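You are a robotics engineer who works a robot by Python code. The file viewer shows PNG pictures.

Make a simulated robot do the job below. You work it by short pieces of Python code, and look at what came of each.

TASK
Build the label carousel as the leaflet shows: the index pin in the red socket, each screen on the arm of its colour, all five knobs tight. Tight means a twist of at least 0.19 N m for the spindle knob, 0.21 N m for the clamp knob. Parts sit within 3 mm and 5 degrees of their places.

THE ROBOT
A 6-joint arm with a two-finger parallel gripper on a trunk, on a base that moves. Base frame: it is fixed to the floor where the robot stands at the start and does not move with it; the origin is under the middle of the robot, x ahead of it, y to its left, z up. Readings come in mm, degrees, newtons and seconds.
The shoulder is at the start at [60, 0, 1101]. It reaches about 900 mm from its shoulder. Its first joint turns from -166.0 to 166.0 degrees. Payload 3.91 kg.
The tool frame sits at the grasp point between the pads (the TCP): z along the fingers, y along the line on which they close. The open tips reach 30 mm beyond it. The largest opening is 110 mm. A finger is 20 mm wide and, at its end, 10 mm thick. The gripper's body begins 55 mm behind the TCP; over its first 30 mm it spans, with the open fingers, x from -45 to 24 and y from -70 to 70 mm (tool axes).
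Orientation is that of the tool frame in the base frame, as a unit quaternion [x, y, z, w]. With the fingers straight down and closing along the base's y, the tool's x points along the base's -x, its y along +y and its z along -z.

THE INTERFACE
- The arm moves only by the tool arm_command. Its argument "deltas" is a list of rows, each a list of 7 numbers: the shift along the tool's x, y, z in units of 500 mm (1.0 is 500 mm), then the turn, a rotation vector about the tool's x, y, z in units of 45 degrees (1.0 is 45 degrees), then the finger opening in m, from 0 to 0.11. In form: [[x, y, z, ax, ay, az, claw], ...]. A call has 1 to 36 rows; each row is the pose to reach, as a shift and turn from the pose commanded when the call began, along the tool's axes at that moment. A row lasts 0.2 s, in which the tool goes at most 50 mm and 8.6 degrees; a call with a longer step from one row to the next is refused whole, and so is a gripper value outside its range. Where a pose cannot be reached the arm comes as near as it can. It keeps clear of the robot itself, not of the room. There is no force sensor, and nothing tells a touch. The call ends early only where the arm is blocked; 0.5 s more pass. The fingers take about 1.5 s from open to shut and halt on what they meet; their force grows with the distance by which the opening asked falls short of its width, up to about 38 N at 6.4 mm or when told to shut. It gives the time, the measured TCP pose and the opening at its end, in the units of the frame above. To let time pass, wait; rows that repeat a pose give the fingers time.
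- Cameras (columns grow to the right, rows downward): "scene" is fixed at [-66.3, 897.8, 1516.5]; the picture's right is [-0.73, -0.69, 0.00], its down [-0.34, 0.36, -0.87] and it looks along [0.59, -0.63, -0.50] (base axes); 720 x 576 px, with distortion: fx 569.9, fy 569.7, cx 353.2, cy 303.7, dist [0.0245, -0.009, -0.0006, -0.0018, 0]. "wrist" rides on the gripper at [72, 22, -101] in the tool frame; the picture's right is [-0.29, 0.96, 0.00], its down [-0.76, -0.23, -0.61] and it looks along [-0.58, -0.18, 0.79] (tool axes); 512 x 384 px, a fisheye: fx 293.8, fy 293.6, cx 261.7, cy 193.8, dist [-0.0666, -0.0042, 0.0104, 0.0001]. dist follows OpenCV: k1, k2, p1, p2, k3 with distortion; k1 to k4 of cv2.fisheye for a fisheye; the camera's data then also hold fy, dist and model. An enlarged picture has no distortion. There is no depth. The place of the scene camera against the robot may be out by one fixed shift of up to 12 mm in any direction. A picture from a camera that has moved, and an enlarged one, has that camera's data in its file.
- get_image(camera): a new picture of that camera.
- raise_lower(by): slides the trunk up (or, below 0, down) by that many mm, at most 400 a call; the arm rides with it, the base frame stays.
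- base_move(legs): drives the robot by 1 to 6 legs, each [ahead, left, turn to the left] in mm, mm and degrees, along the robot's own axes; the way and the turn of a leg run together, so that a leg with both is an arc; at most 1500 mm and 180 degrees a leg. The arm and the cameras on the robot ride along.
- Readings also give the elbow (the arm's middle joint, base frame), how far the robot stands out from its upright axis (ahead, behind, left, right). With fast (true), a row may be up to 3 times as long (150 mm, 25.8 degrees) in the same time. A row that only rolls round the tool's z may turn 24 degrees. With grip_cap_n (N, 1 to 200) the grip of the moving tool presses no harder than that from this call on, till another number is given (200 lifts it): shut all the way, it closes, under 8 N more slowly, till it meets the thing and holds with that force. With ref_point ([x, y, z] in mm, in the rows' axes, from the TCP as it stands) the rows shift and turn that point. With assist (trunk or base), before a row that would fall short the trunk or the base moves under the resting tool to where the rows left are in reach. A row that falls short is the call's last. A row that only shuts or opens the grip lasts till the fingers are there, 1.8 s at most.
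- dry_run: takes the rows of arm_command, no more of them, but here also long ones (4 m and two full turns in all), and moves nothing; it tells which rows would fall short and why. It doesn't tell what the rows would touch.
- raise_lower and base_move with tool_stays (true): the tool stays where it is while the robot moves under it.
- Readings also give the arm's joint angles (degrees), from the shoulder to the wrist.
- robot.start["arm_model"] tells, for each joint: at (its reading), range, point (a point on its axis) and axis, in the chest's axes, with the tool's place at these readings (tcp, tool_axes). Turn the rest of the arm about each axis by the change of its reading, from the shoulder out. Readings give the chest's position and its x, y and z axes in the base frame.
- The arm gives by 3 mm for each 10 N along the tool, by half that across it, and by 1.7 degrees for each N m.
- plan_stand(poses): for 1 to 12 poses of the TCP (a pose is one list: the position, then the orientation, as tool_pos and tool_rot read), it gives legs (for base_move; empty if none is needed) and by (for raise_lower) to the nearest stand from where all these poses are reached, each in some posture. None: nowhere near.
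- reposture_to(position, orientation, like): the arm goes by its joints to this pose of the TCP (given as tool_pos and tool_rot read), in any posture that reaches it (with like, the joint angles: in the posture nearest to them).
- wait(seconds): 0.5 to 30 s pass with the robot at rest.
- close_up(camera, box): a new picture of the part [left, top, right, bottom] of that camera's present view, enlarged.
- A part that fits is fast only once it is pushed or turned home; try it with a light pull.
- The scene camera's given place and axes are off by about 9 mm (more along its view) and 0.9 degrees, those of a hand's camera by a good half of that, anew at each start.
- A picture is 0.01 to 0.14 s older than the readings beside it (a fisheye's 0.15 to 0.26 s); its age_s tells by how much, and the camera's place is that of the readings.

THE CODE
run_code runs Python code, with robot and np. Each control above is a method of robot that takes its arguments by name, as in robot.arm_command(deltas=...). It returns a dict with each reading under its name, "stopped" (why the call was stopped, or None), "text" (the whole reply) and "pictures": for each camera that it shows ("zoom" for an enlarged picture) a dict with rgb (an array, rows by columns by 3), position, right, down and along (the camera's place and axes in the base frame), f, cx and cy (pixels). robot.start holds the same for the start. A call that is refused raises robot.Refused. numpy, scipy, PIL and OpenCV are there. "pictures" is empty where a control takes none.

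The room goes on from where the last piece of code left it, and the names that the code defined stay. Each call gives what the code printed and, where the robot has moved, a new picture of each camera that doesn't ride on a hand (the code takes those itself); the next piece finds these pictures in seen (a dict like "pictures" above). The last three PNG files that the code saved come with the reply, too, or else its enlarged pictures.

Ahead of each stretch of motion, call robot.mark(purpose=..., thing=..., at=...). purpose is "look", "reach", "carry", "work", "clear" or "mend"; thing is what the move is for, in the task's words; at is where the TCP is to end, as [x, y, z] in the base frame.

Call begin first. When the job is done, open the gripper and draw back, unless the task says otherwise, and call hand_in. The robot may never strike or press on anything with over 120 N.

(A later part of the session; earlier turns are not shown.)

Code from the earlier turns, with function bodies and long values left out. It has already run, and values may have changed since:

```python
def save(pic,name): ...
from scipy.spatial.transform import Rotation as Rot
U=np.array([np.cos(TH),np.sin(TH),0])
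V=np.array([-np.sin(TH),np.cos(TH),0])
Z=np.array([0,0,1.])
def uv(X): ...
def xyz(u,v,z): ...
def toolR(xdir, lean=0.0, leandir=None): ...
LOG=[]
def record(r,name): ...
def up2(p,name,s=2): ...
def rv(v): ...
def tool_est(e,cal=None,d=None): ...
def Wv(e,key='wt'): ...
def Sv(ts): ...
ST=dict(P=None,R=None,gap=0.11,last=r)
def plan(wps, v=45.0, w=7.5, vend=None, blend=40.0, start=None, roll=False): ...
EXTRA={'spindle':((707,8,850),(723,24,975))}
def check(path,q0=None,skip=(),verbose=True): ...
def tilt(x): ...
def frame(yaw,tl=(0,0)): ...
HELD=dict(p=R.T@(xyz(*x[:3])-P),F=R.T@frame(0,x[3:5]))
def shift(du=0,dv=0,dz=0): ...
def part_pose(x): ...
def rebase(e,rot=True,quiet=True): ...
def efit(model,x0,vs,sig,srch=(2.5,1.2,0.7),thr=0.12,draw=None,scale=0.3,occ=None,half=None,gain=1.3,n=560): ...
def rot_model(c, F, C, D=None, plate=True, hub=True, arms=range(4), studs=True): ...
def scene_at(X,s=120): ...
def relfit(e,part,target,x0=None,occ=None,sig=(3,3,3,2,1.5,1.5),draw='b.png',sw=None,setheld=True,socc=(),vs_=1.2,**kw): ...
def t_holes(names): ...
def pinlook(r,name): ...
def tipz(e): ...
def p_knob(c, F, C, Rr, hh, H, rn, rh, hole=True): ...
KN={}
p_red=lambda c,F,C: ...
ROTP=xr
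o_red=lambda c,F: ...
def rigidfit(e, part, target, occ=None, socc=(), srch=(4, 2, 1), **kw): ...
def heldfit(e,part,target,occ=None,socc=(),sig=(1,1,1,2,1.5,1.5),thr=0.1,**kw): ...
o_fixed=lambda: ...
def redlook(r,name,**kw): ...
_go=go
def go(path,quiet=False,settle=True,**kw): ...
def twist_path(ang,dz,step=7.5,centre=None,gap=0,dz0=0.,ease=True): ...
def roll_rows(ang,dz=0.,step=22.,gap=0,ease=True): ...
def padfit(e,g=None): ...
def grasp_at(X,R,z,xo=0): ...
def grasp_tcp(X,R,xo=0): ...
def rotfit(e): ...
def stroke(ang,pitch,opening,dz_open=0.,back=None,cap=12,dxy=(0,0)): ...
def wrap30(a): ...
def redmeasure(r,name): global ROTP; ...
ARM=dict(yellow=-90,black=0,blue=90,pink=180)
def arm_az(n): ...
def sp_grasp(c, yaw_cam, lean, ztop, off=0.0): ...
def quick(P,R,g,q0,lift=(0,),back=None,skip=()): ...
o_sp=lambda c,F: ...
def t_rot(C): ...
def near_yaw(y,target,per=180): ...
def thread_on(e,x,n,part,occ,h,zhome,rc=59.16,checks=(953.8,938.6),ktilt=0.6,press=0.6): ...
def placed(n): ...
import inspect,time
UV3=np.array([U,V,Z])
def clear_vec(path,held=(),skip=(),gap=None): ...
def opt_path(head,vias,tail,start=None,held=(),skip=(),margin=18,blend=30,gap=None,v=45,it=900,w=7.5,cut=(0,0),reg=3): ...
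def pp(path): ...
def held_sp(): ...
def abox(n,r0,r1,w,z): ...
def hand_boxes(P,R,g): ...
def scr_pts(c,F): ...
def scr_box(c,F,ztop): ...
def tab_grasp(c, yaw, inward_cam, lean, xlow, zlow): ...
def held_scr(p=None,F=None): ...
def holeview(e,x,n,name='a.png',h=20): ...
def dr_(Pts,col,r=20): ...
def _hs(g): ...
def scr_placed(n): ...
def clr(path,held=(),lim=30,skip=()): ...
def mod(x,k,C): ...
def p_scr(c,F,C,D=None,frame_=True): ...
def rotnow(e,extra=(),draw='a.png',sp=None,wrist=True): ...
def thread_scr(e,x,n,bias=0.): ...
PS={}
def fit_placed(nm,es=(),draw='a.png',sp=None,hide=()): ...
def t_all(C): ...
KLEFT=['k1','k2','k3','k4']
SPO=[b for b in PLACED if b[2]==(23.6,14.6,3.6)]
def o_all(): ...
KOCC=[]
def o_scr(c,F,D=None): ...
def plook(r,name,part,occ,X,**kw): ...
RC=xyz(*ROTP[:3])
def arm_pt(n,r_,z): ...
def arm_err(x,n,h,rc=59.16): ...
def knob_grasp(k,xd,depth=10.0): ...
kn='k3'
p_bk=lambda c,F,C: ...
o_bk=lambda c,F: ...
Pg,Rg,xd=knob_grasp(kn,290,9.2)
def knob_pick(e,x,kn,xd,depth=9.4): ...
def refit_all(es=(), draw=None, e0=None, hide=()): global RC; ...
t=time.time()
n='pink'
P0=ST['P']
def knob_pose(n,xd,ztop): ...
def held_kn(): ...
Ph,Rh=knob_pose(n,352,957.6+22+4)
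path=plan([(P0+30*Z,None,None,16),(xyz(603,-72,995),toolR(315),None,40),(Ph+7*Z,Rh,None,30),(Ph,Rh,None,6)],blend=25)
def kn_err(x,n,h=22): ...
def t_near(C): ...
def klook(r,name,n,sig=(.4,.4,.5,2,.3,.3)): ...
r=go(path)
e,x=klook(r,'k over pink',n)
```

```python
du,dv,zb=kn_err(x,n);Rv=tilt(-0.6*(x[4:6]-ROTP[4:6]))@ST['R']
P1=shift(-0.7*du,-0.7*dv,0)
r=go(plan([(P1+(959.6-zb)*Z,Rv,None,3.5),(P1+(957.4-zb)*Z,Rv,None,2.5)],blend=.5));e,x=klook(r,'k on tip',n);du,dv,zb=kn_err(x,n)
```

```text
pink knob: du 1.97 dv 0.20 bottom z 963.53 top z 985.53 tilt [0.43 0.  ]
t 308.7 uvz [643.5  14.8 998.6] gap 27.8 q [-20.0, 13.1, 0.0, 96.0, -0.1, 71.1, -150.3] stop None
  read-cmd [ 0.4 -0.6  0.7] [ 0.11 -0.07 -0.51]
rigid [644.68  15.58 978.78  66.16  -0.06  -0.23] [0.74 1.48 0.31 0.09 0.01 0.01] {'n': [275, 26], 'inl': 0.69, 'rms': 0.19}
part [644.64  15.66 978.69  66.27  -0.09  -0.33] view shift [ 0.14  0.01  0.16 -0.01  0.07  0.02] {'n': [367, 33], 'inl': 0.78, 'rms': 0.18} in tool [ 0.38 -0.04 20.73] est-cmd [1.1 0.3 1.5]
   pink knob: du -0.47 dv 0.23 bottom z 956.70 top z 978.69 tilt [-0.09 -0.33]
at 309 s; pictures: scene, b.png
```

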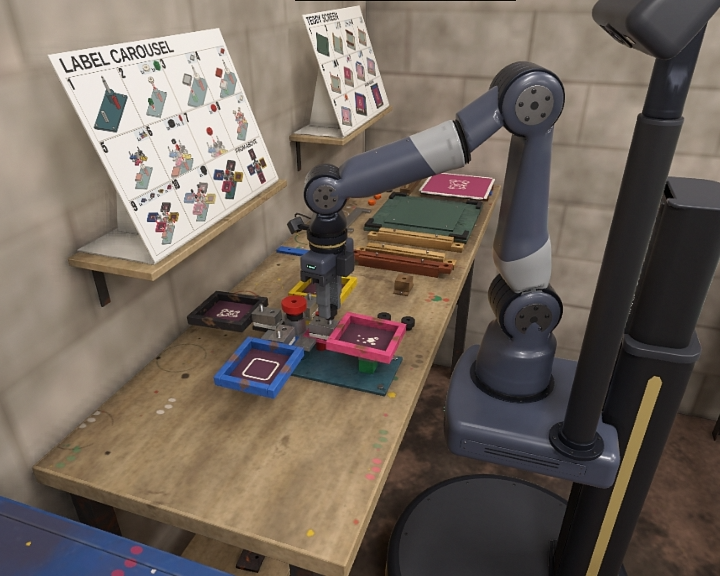

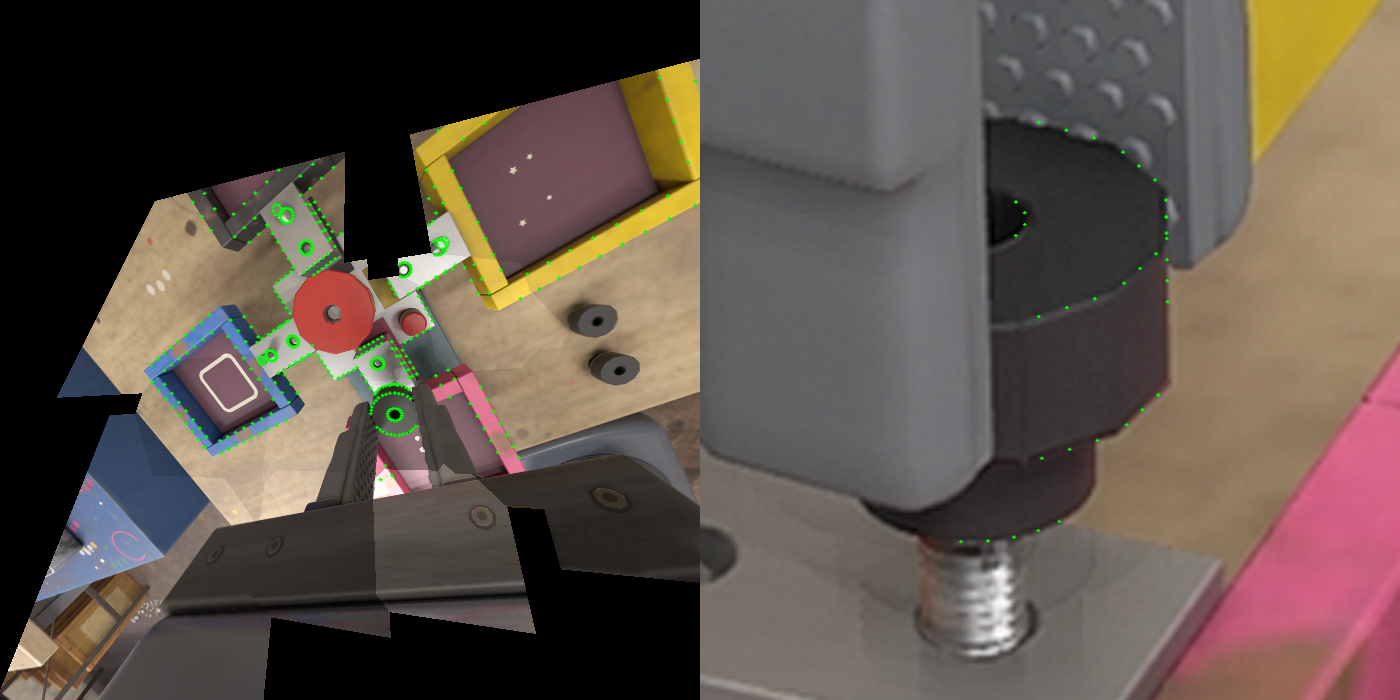

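```python
P1=shift(-0.7*du,-0.7*dv,0)
r=go(plan([(P1,None,None,2),(P1+(950.5-zb)*Z,None,None,2.5)],blend=.3));e,x=klook(r,'k down',n);du,dv,zb=kn_err(x,n)
```

```text
t 310.0 uvz [644.   15.6 993.5] gap 27.8 q [-19.9, 13.5, 0.0, 96.5, -0.1, 70.1, -150.3] stop None
  read-cmd [0.5 0.3 1.8] [ 0.11 -0.07 -0.51]
rigid [645.12  15.41 972.8   66.21  -0.16  -0.23] [ 1.63  0.78 -0.21  0.09  0.07 -0.06] {'n': [321, 24], 'inl': 0.79, 'rms': 0.18}
part [645.17  15.42 972.91  66.04  -0.17  -0.28] view shift [-0.03  0.01 -0.06  0.01 -0.01 -0.  ] {'n': [390, 31], 'inl': 0.84, 'rms': 0.18} in tool [ 0.46 -0.05 20.56] est-cmd [1.3 0.2 1.8]
   pink knob: du 0.06 dv -0.03 bottom z 950.91 top z 972.91 tilt [-0.17 -0.28]
at 310 s; pictures: scene, b.png
```

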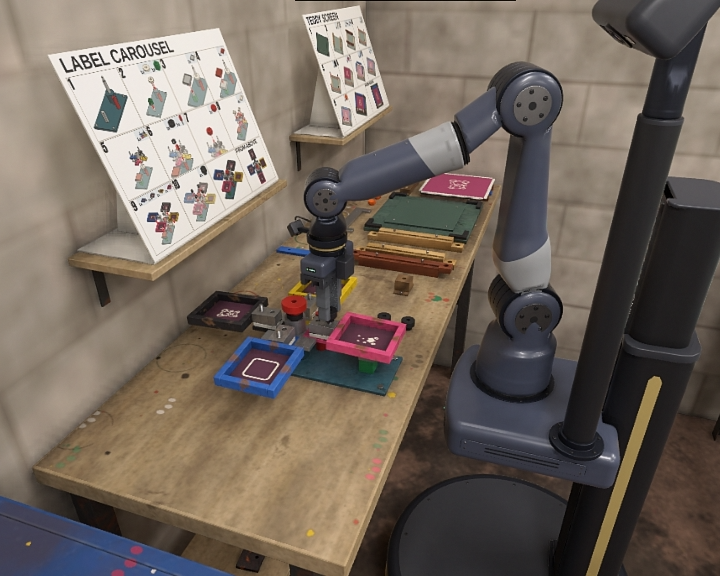

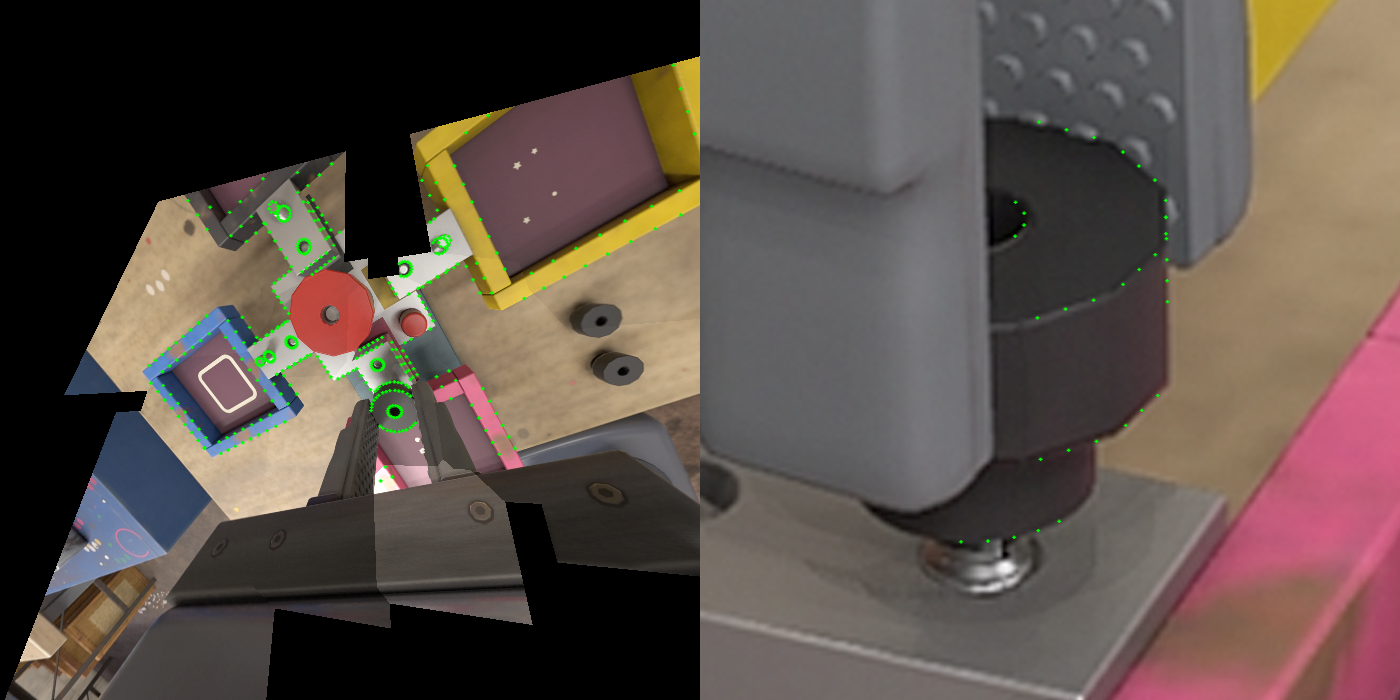

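```python
def kroll(ang,dz=0.,dz0=0.,ecc=(0,0),step=22.,gap=0,dxy=(0,0)):
    # ang<0: clockwise from above; dz: sink along the axis over the stroke; ecc: the knob's axis in the tool
    n=int(np.ceil(abs(ang)/step))+1;w=np.ones(n);w[0]=w[-1]=0.5;s=np.cumsum(w)/w.sum();P0,R0_=ST['P'],ST['R'];ec=np.r_[ecc,0.];out=[]
    for i,t in enumerate(s):
        R=R0_@rv([0,0,-ang*t]);k=min(1,(i+1)/3);out.append((P0+R0_@ec-R@ec+R0_[:,2]*(dz*t+dz0*k)+xyz(*dxy,0)*k,R,gap))
    return out
def xd_of(R): return np.degrees(np.arctan2(R[:,0]@V,R[:,0]@U))
def kmeasure(r,name,n,zin=None):
    e=record(r,name);e['sp']=scene_at(arm_pt(n,71.16,960));P,R=tool_est(e)
    HELD.update(p=np.array([0,0,HELD['p'][2] if zin is None else zin]),F=R.T@frame(xd_of(R)-105))
    x=heldfit(e,p_bk,t_near,occ=o_bk,socc=o_all(),sig=(.5,.5,1.5,10,.3,.3),thr=.08);P,R=tool_est(e);ax=(P+R@[0,0,HELD['p'][2]]-arm_pt(n,71.16,958))@UV3.T
    print('   knob top %.2f  knob-vs-hand %.1f  hand yaw err %.2f  gap %.2f  hand off stud %s  tool tilt %s j6 %.0f'%(x[2],wrap30(x[3]-(xd_of(R)-105)),np.degrees(Rot.from_matrix(R@ST['R'].T).as_rotvec())[2],e['gap'],ax[:2].round(2),np.degrees([R[:,2]@V,-R[:,2]@U]).round(2),r['joint angles'][6]));return e,x
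robot.mark(purpose='work',thing='black clamp knob',at=(ST['P']-3*Z).tolist())
path=[(shift(0,0,-1.8),ST['R'],0)];_go(path,quiet=True)
path=kroll(-300,1.05,0.5,HELD['p'][:2]);check(path)
r=go(path);e,x=kmeasure(r,'k pink stroke 1',n);up2(e['w'],'a.png')
```

```text
15 rows; bad 0 q end [-20.  14.  97.  -0.  69. 149.] j5 min 69.0 j6 -150.0 149.0 dq [ 0.  0.  0.  0.  0. 21.] {'knob': (19.0, 'finger', 11), 'pin': (24.4, 'finger', 13), 'tray': (40.4, 'finger', 13), 'stud pink': (8.2, 'finger', 11), 'sq': (42.0, 'finger', 13), 'armU': (41.8, 'finger', 14), 'armV': (53.1, 'finger', 11), 'in pink': (15.0, 'finger', 12), 'sp pink': (34.3, 'finger', 14), 'tab pink': (14.2, 'finger', 14), 'frame pink': (16.5, 'finger', 14), 'tab yellow': (46.1, 'finger', 12), 'tab blue': (46.4, 'finger', 11), 'sp blue': (57.2, 'finger', 11), 'sp yellow': (56.8, 'finger', 14), 'in blue': (59.7, 'finger', 11), 'in yellow': (59.2, 'finger', 12)}
t 313.9 uvz [643.5  15.3 989.4] gap 27.6 q [-19.9, 13.9, 0.0, 96.7, 0.0, 69.7, 149.7] stop None
  read-cmd [-0.2  0.4  1.1] [ 0.04  0.17 -0.54]
rigid [644.92  15.02 969.58 -52.54   0.06   0.11] [ 0.4  -0.66 -0.98  0.01  0.12  0.95] {'n': [283, 13], 'inl': 0.71, 'rms': 0.19}
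part [645.13  15.31 969.35 -54.13   0.1   -0.05] view shift [-0.05 -0.12  0.02  0.03 -0.01  0.08] {'n': [345, 29], 'inl': 0.84, 'rms': 0.17} in tool [ 0.48 -0.04 20.8 ] est-cmd [1.3 0.  1.8]
   knob top 969.35  knob-vs-hand -1.7  hand yaw err 0.54  gap 27.60  hand off stud [-0.37 -0.49]  tool tilt [-0.01  0.22] j6 150
at 314 s; pictures: scene, b.png, a.png
```

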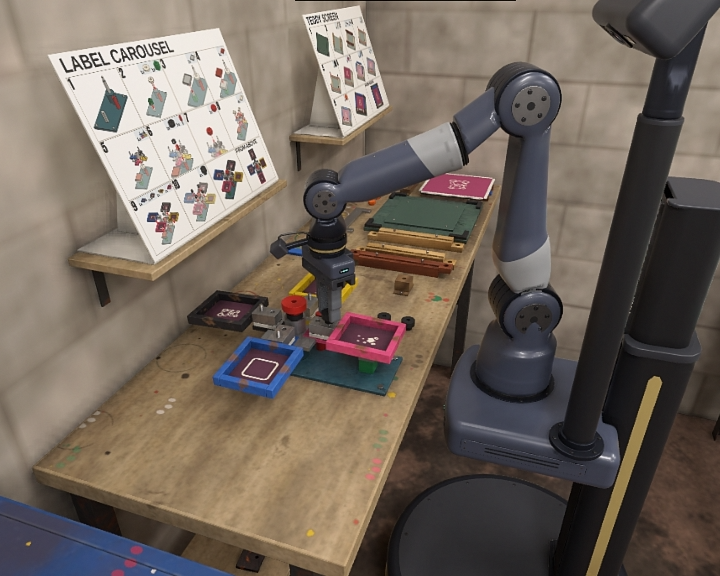

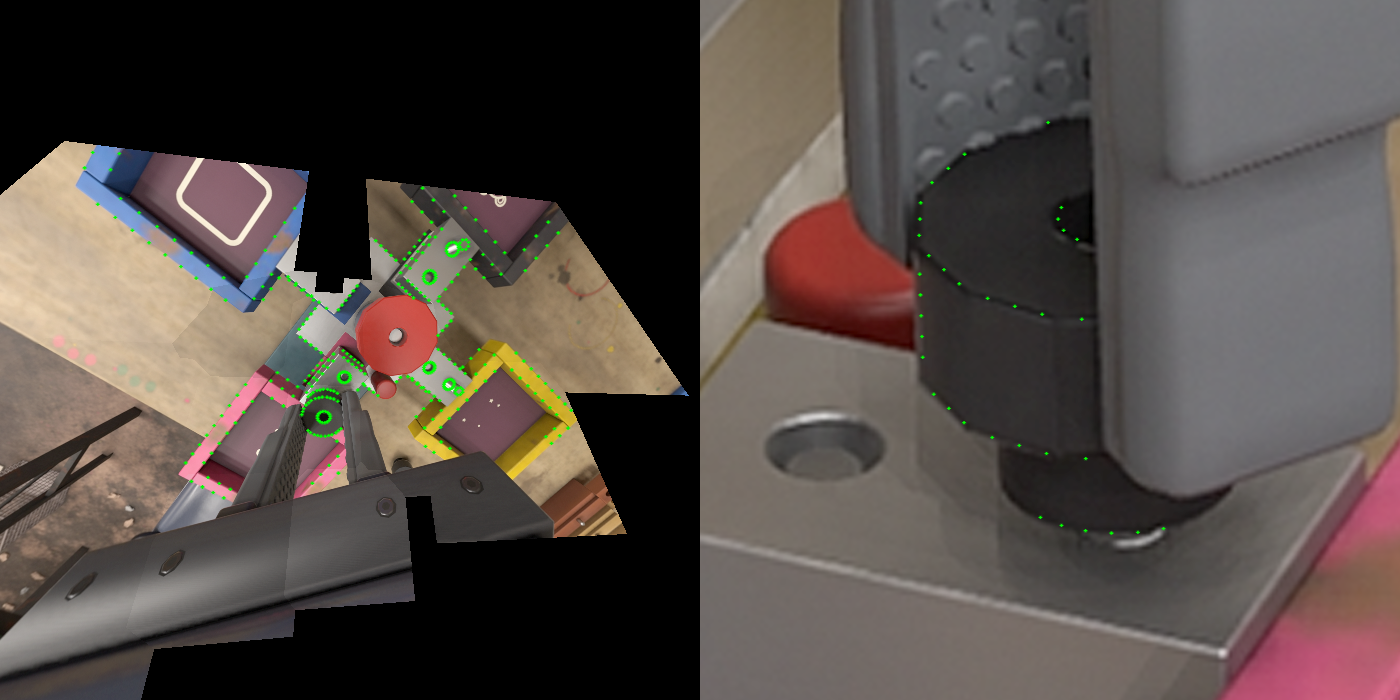

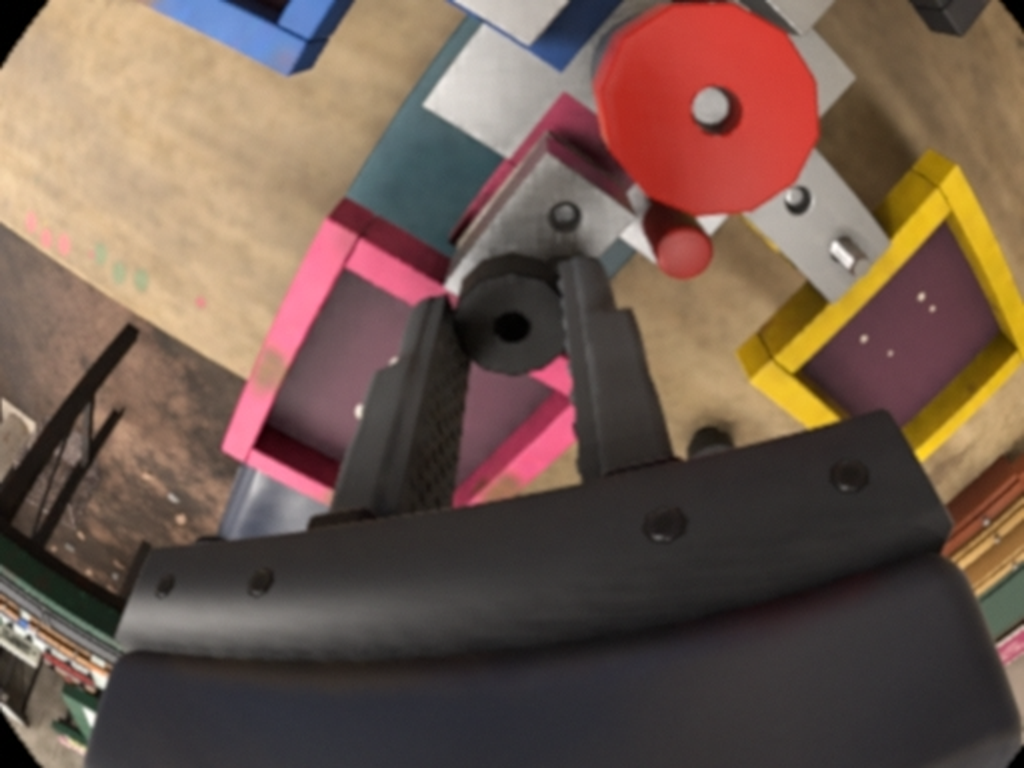

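```python
def kback(ang,dxy=(0,0),dz=0.,cap=30,op=37):
    _go([(ST['P'],ST['R'],op)]+kroll(ang,0,dz,gap=op,dxy=dxy),quiet=True)
    return _go([(ST['P'],ST['R'],0)],quiet=True,grip_cap_n=cap)
r=kback(300,(0.37,0.49),1.2,cap=20);e,x=kmeasure(r,'k pink regrip',n,zin=19.6)
```

```text
rigid [ 645.18   15.36  968.71 -113.11    0.02    0.07] [ 1.1   1.27 -1.16 -0.01  0.07  0.04] {'n': [313, 10], 'inl': 0.71, 'rms': 0.17}
part [ 645.26   15.35  969.77 -113.51    0.01    0.03] view shift [-0.06  0.01 -0.12  0.02 -0.04 -0.  ] {'n': [370, 33], 'inl': 0.81, 'rms': 0.17} in tool [ 0.11  0.   18.42] est-cmd [1.2 0.  1. ]
   knob top 969.77  knob-vs-hand -0.4  hand yaw err -0.11  gap 29.00  hand off stud [-0.09 -0.02]  tool tilt [-0.06  0.29] j6 -151
at 319 s; pictures: scene, b.png
```

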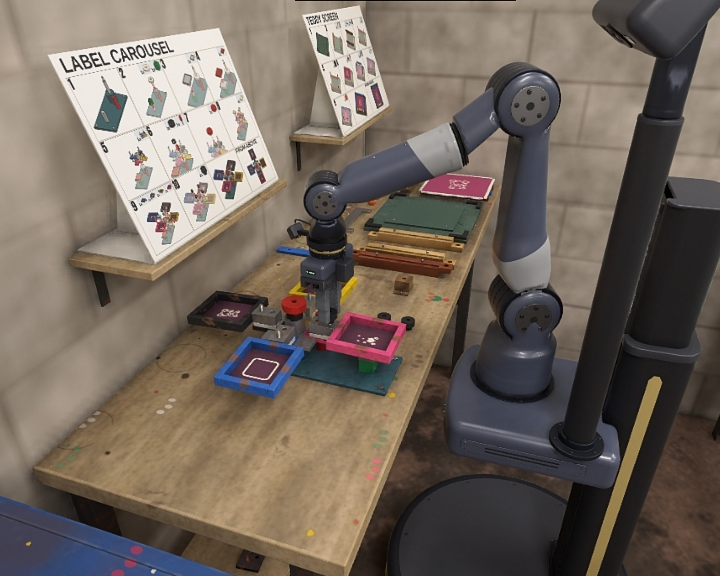

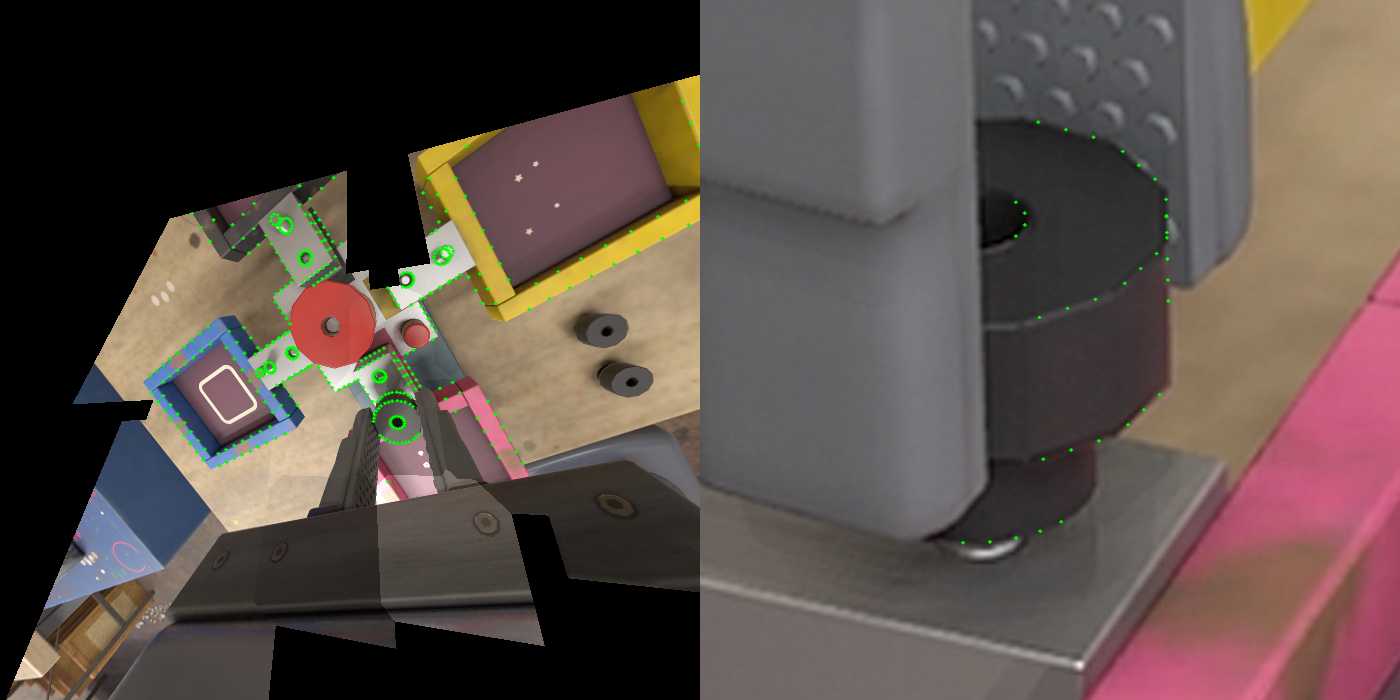

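```python
r=go(kroll(-300,1.1));e,x=kmeasure(r,'k pink stroke 2',n)
if x[2]>967:
    r=kback(300,cap=20);r=go(kroll(-300,1.1));e,x=kmeasure(r,'k pink stroke 3',n)
```

```text
t 322.4 uvz [645.5  16.1 988. ] gap 29.0 q [-20.0, 14.1, 0.0, 97.0, -0.1, 69.1, 149.8] stop None
  read-cmd [1.4 0.8 2. ] [ 0.18 -0.01 -0.37]
rigid [645.19  15.48 968.54 -52.63   0.05  -0.04] [ 0.55 -0.03 -1.58  0.07 -0.02  0.79] {'n': [246, 13], 'inl': 0.64, 'rms': 0.18}
part [645.19  15.46 968.45 -53.57   0.02  -0.16] view shift [-0.07 -0.21 -0.02  0.04 -0.04  0.13] {'n': [318, 23], 'inl': 0.76, 'rms': 0.19} in tool [ 0.18 -0.07 18.49] est-cmd [ 1.1 -0.1  0.9]
   knob top 968.45  knob-vs-hand -1.1  hand yaw err 0.50  gap 29.00  hand off stud [-0.1  -0.12]  tool tilt [-0.07  0.03] j6 150
t 330.9 uvz [645.2  14.7 986.9] gap 28.1 q [-19.8, 14.4, 0.0, 96.8, 0.0, 69.2, 149.6] stop None
  read-cmd [ 1.2 -0.6  2. ] [ 0.13  0.24 -0.47]
rigid [645.55  15.94 967.7  -52.8    0.06   0.01] [0.23 0.91 0.18 0.05 0.04 0.59] {'n': [264, 30], 'inl': 0.78, 'rms': 0.18}
part [645.38  15.66 967.74 -52.88   0.06  -0.05] view shift [ 0.02  0.05 -0.06 -0.   -0.01  0.02] {'n': [335, 32], 'inl': 0.83, 'rms': 0.17} in tool [-0.38  0.05 18.39] est-cmd [1.6 0.7 1.2]
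   knob top 967.74  knob-vs-hand -0.1  hand yaw err 0.21  gap 28.10  hand off stud [0.34 0.6 ]  tool tilt [-0.12  0.35] j6 150
at 331 s; pictures: scene, b.png
```

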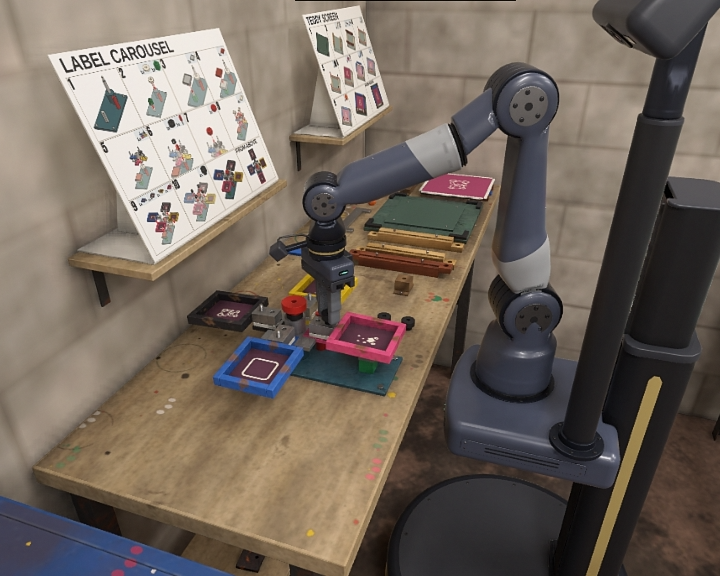

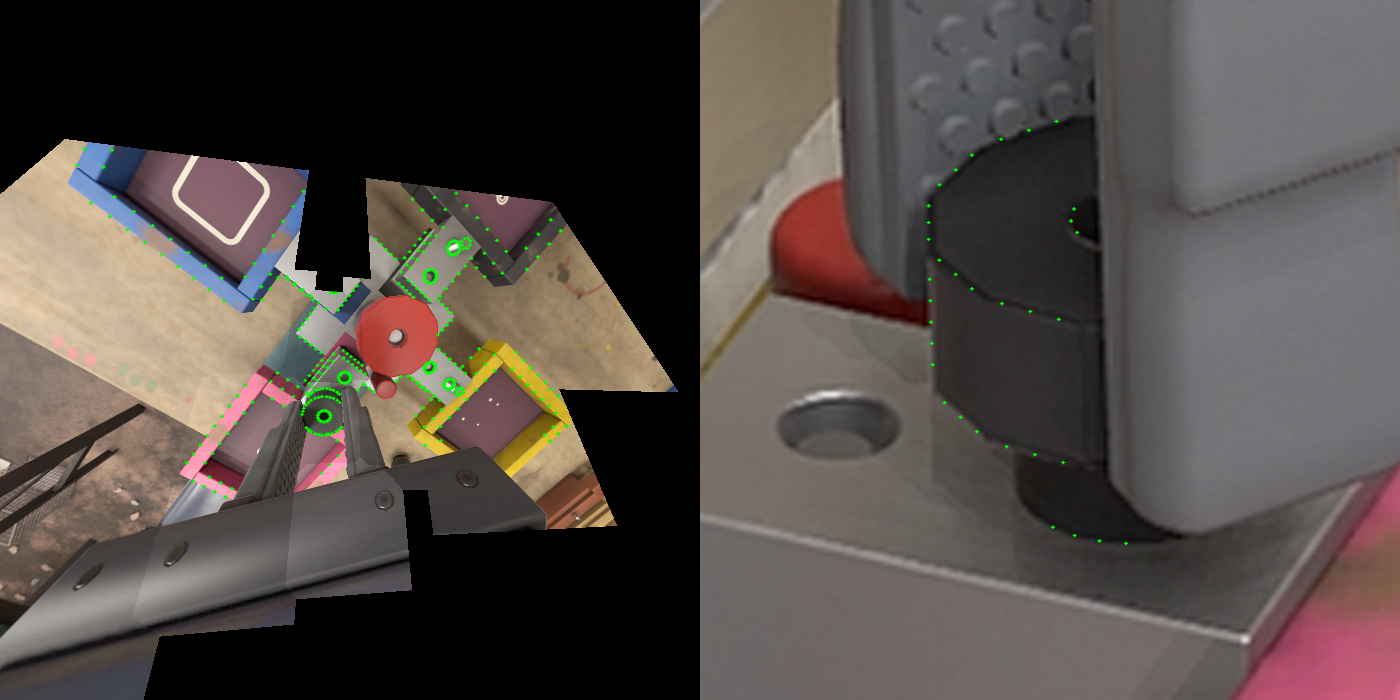

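```python
def sagnow(n,e,draw=None):
    c=arm_pt(n,59.16,943.5);F=frame(arm_az(n));sp=scene_at(c+F@[55,0,-10],124);ob=o_all()+hand_boxes(*tool_est(e),e['gap'])+o_bk(arm_pt(n,71.16,966),F)
    ob=[b for b in ob];x0=PS[n].copy();own=o_scr(*part_pose(x0));best=None
    others=o_fixed()+o_red(xyz(716.4,15.5,978),frame(0))+SPO+sum([o_scr(*part_pose(v)) for k,v in PS.items() if k!=n],[])+KOCC+hand_boxes(*tool_est(e),e['gap'])+o_bk(arm_pt(n,71.16,966),F)
    c0,F0=part_pose(x0);piv=c0+F0@[24,0,-20]
    for da in(0,-.8,-1.6,-2.4):
        F1=F0@rv([0,da,0]);c1=piv-F1@[24,0,-20];z=F1[:,2];y0=np.r_[c1@UV3.T,x0[3],np.degrees(-z@V),np.degrees(z@U)]
        y,o=efit(lambda x,k,C:p_scr(*part_pose(x),C),y0,[Sv(sp),Wv(e)],[.4,.4,.4,.7,1,1],occ=others+o_scr(c1,F1),thr=.08,srch=(1.5,.7))
        if best is None or sum(o['n'])>sum(best[1]['n']): best=(y,o)
    y,o=best;PS[n]=y;Fs=part_pose(y)[1];sag=-np.degrees(Fs[2,0]);print('   %s screen sag %.2f tab top %.2f'%(n,sag,y[2]),o);return sag
r=kback(300,(-.3,-.4),cap=20);r=go(kroll(-300,1.04));e,x=kmeasure(r,'k pink stroke 4',n);sg=sagnow(n,e)
```

```text
t 339.4 uvz [645.4  16.  984.7] gap 28.0 q [-19.9, 14.2, 0.0, 97.3, -0.1, 68.7, 149.5] stop None
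  read-cmd [1.7 1.  0.8] [ 0.11  0.08 -0.21]
rigid [645.25  15.35 966.49 -53.17   0.07   0.11] [ 0.69 -0.06 -0.58  0.02  0.13  0.03] {'n': [302, 31], 'inl': 0.8, 'rms': 0.18}
part [645.19  15.23 966.52 -52.98   0.07  -0.03] view shift [ 0.06  0.01  0.03 -0.01  0.03 -0.01] {'n': [350, 31], 'inl': 0.86, 'rms': 0.19} in tool [-0.17 -0.01 18.38] est-cmd [1.6 0.4 1. ]
   knob top 966.52  knob-vs-hand 0.2  hand yaw err -0.19  gap 28.00  hand off stud [ 0.06 -0.04]  tool tilt [0.01 0.15] j6 150
   pink screen sag 1.82 tab top 944.40 {'n': [98, 74], 'inl': 0.88, 'rms': 0.16}
at 339 s; pictures: scene, b.png
```

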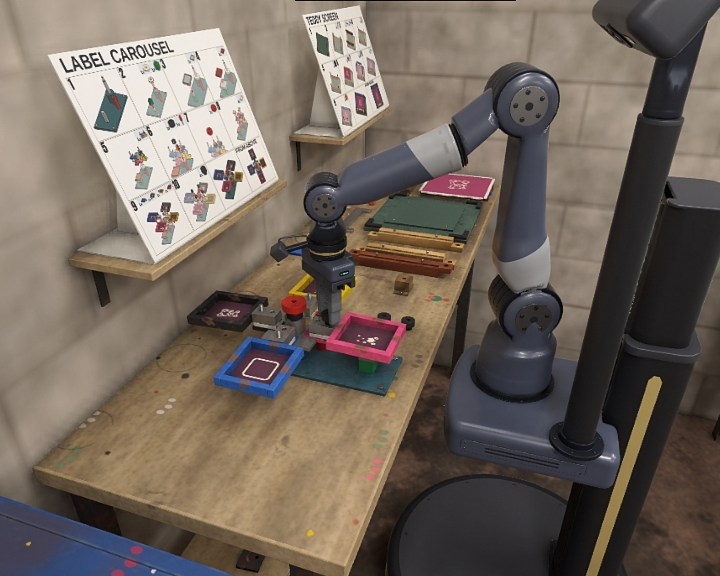

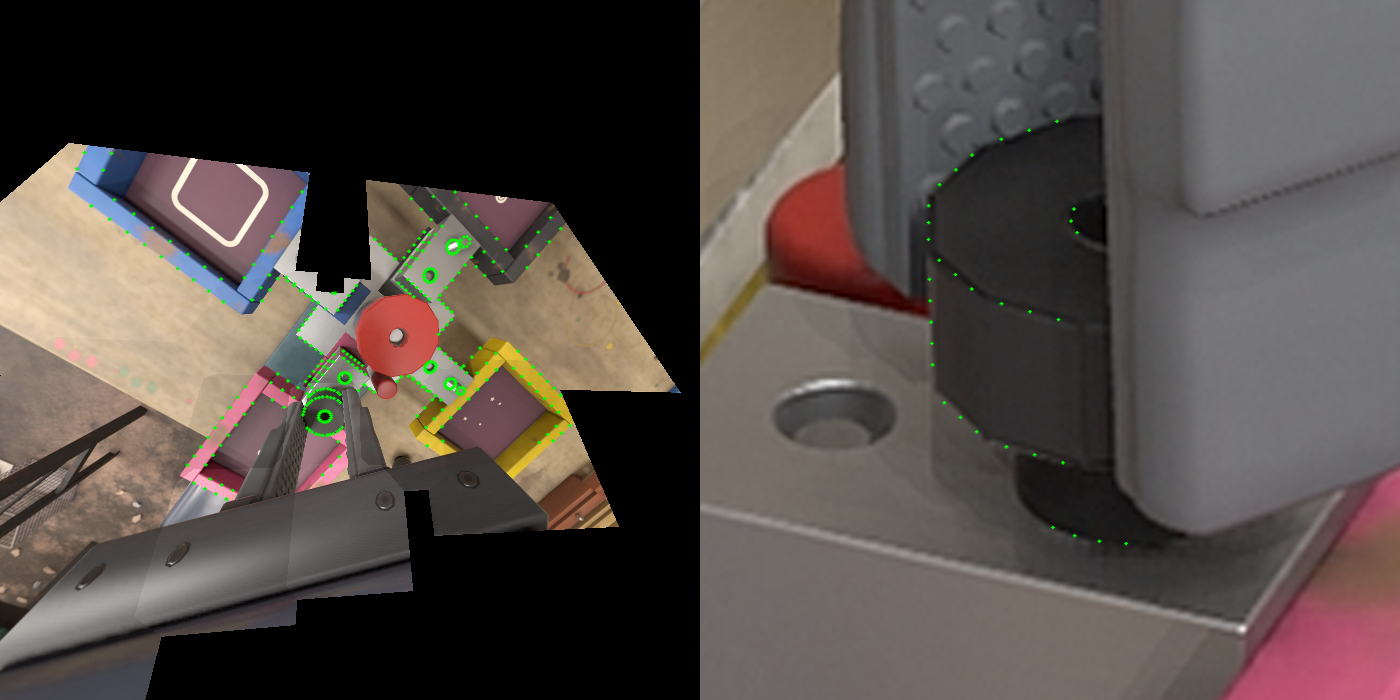

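```python
r=kback(300,cap=200);r=go(kroll(-240,0.83));e,x=kmeasure(r,'k pink stroke 5',n);sg=sagnow(n,e)
```

```text
t 346.8 uvz [644.5  14.7 984. ] gap 28.6 q [-19.6, 14.1, 0.0, 97.4, 0.2, 68.4, 89.1] stop None
  read-cmd [ 0.7 -0.2  0.9] [ 0.59 -0.02 -0.13]
rigid [645.33  15.   965.59   7.07   0.12  -0.15] [ 0.33 -0.62 -1.83  0.17 -0.09  0.26] {'n': [257, 29], 'inl': 0.75, 'rms': 0.18}
part [645.23  15.6  965.93   5.71   0.43  -0.11] view shift [ 0.   -0.05 -0.03  0.03 -0.02  0.03] {'n': [305, 63], 'inl': 0.82, 'rms': 0.18} in tool [ 0.64  0.15 18.01] est-cmd [ 1.5 -0.1  0.9]
   knob top 965.93  knob-vs-hand -1.4  hand yaw err 0.10  gap 28.60  hand off stud [ 0.1  -0.44]  tool tilt [ 0.3  -0.17] j6 89
   pink screen sag 0.29 tab top 943.81 {'n': [91, 61], 'inl': 0.81, 'rms': 0.17}
at 347 s; pictures: scene, b.png
```

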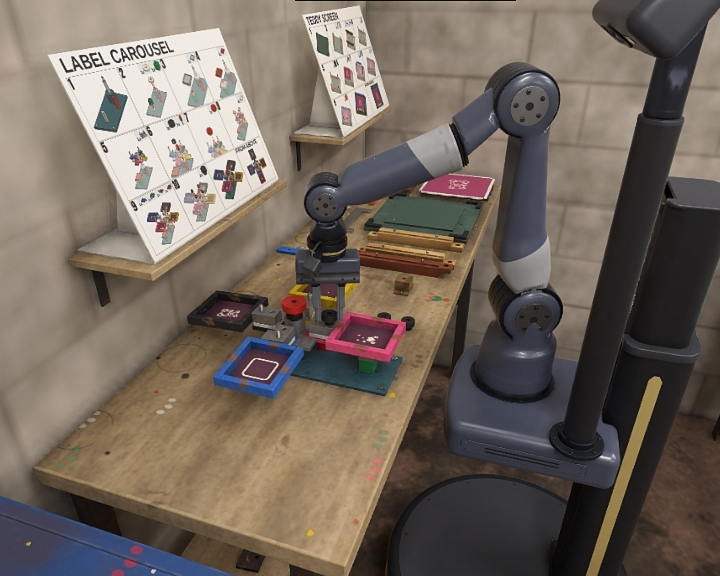

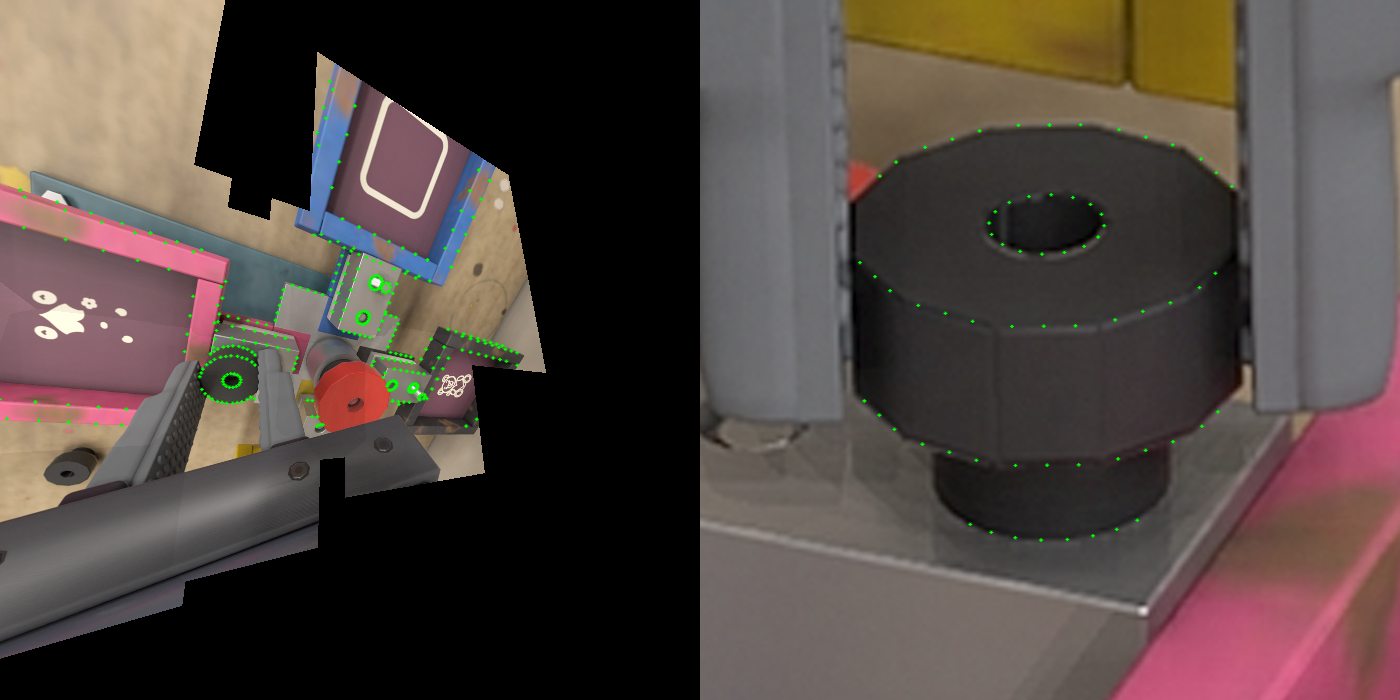

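```python
ya=x[3]
r=go(kroll(-50,0.1,step=14));e,x=kmeasure(r,'k pink stroke 5b',n);sg=sagnow(n,e);print('knob turned (mod 30)',wrap30(x[3]-ya),'hand',wrap30(-50))
```

```text
t 348.3 uvz [642.7  14.4 984. ] gap 26.7 q [-19.9, 14.2, 0.0, 97.4, 0.0, 68.8, 139.1] stop None
  read-cmd [-1.1 -0.5  1. ] [0.03 0.3  0.12]
rigid [642.42  14.79 965.63 -42.12  -0.02   0.02] [ 0.27 -0.03 -1.6  -0.02  0.01  0.85] {'n': [89, 5], 'inl': 0.23, 'rms': 0.2}
part [642.12  14.74 966.34 -37.92  -0.02   0.02] view shift [ 0.51 -0.45 -0.1  -0.05  0.04  0.26] {'n': [121, 12], 'inl': 0.29, 'rms': 0.18} in tool [ 0.01 -0.89 17.21] est-cmd [-0.7 -0.6  0.6]
   knob top 966.34  knob-vs-hand 3.9  hand yaw err 1.14  gap 26.70  hand off stud [-2.32 -1.07]  tool tilt [-0.16  0.44] j6 139
   pink screen sag -0.13 tab top 943.27 {'n': [48, 42], 'inl': 0.44, 'rms': 0.21}
knob turned (mod 30) -13.624556485593175 hand 10
at 348 s; pictures: scene, b.png
```

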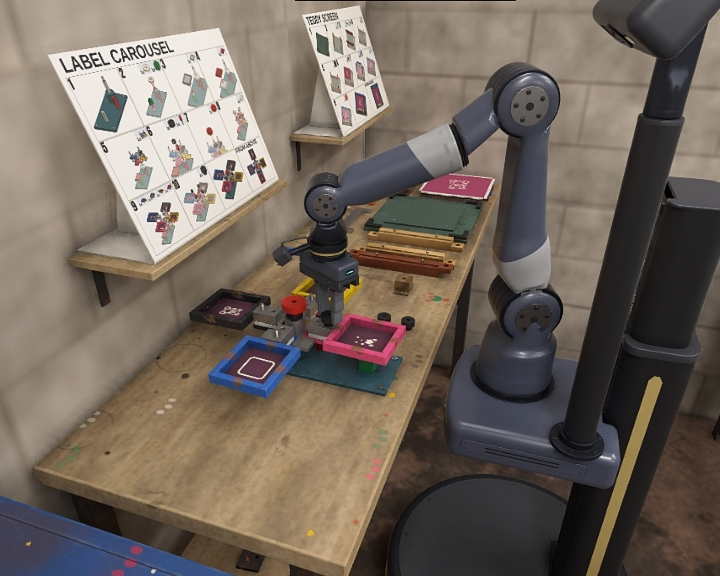

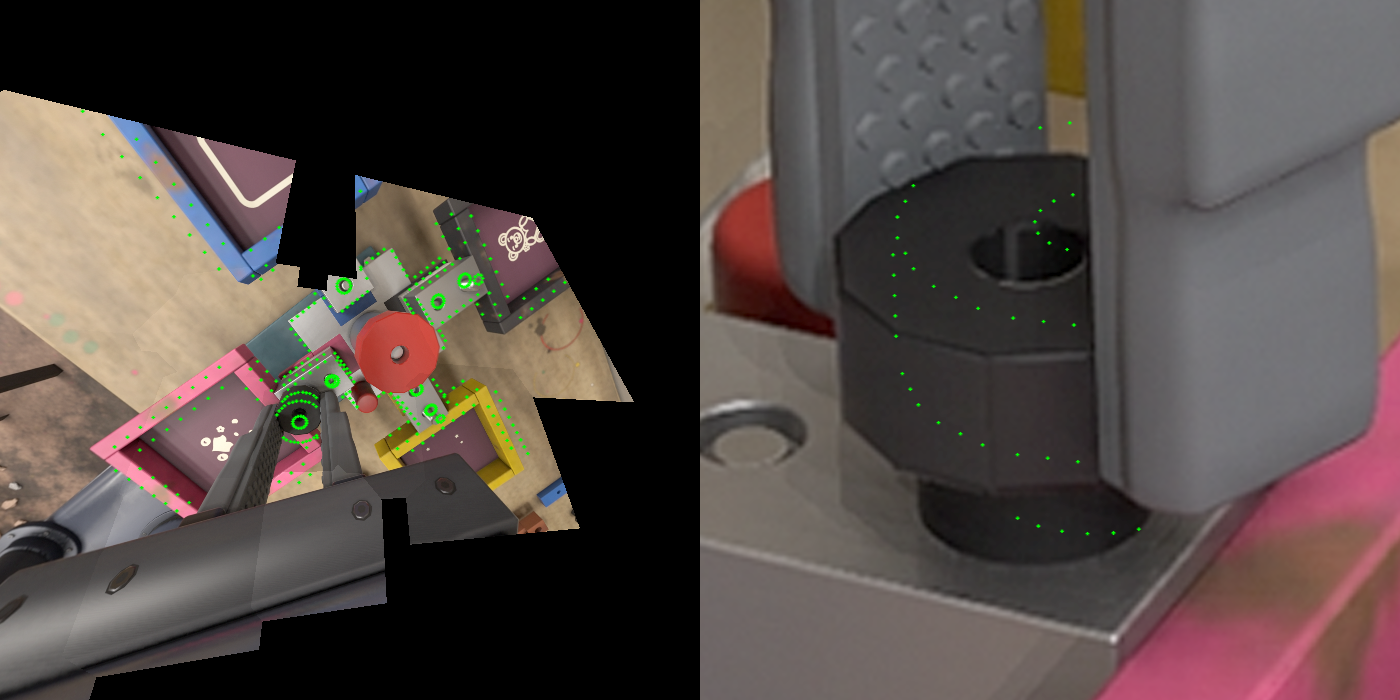

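```python
PSold={k:v.copy() for k,v in PS.items()};ROTold=ROTP.copy()
def spin_all(da):
    global RC
    Q=rv([0,0,da]);ROTP[3]+=da
    for k,v in PS.items():
        c=RC+Q@(xyz(*v[:3])-RC);v[:3]=c@UV3.T;v[3]+=da;t=Q@xyz(v[4],v[5],0);v[4],v[5]=t@U,t@V
PS['pink']=np.r_[uv(arm_pt('pink',59.16,943.6)),arm_az('pink'),0,-.1]
sp=[scene_at(arm_pt(k,114,933),124) for k in('blue','black')];best=[]
for da in np.arange(-8,1,1.):
    spin_all(da);cnt=0
    for k,t_ in zip(('blue','black'),sp):
        y,o=efit(lambda x,j,C:p_scr(*part_pose(x),C),PS[k],[Sv(t_)],[.3,.3,.3,.4,.3,.3],occ=o_scr(*part_pose(PS[k])),thr=.08,srch=(1.5,.7));cnt+=sum(o['n'])
    best.append((cnt,da));spin_all(-da)
print(best);spin_all(max(best)[1]);e['d']=np.zeros(6)
refit_all(draw='a.png');save(scene_at(xyz(680,-10,920)),'c.png');up2(e['w'],'b.png')
```

```text
[(87, np.float64(-8.0)), (88, np.float64(-7.0)), (130, np.float64(-6.0)), (211, np.float64(-5.0)), (248, np.float64(-4.0)), (244, np.float64(-3.0)), (184, np.float64(-2.0)), (115, np.float64(-1.0)), (112, np.float64(0.0))]
rotor [716.38  15.36 915.37 -93.4   -0.11   0.16] {'n': [49, 104, 120, 43, 129], 'inl': 0.86, 'rms': 0.16}
   pink radial,side,lift,yaw,roll,sag [-0.19  0.01  0.22 -0.34 -0.05  0.09]
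   black radial,side,lift,yaw,roll,sag [-0.2  -0.06  1.06  0.07  0.06  2.36]
   yellow radial,side,lift,yaw,roll,sag [-0.46 -0.2   1.1  -0.14 -0.2   2.36]
   blue radial,side,lift,yaw,roll,sag [-0.54  0.21  1.12  0.13 -0.17  2.36]
at 348 s; pictures: a.png, c.png, b.png
```

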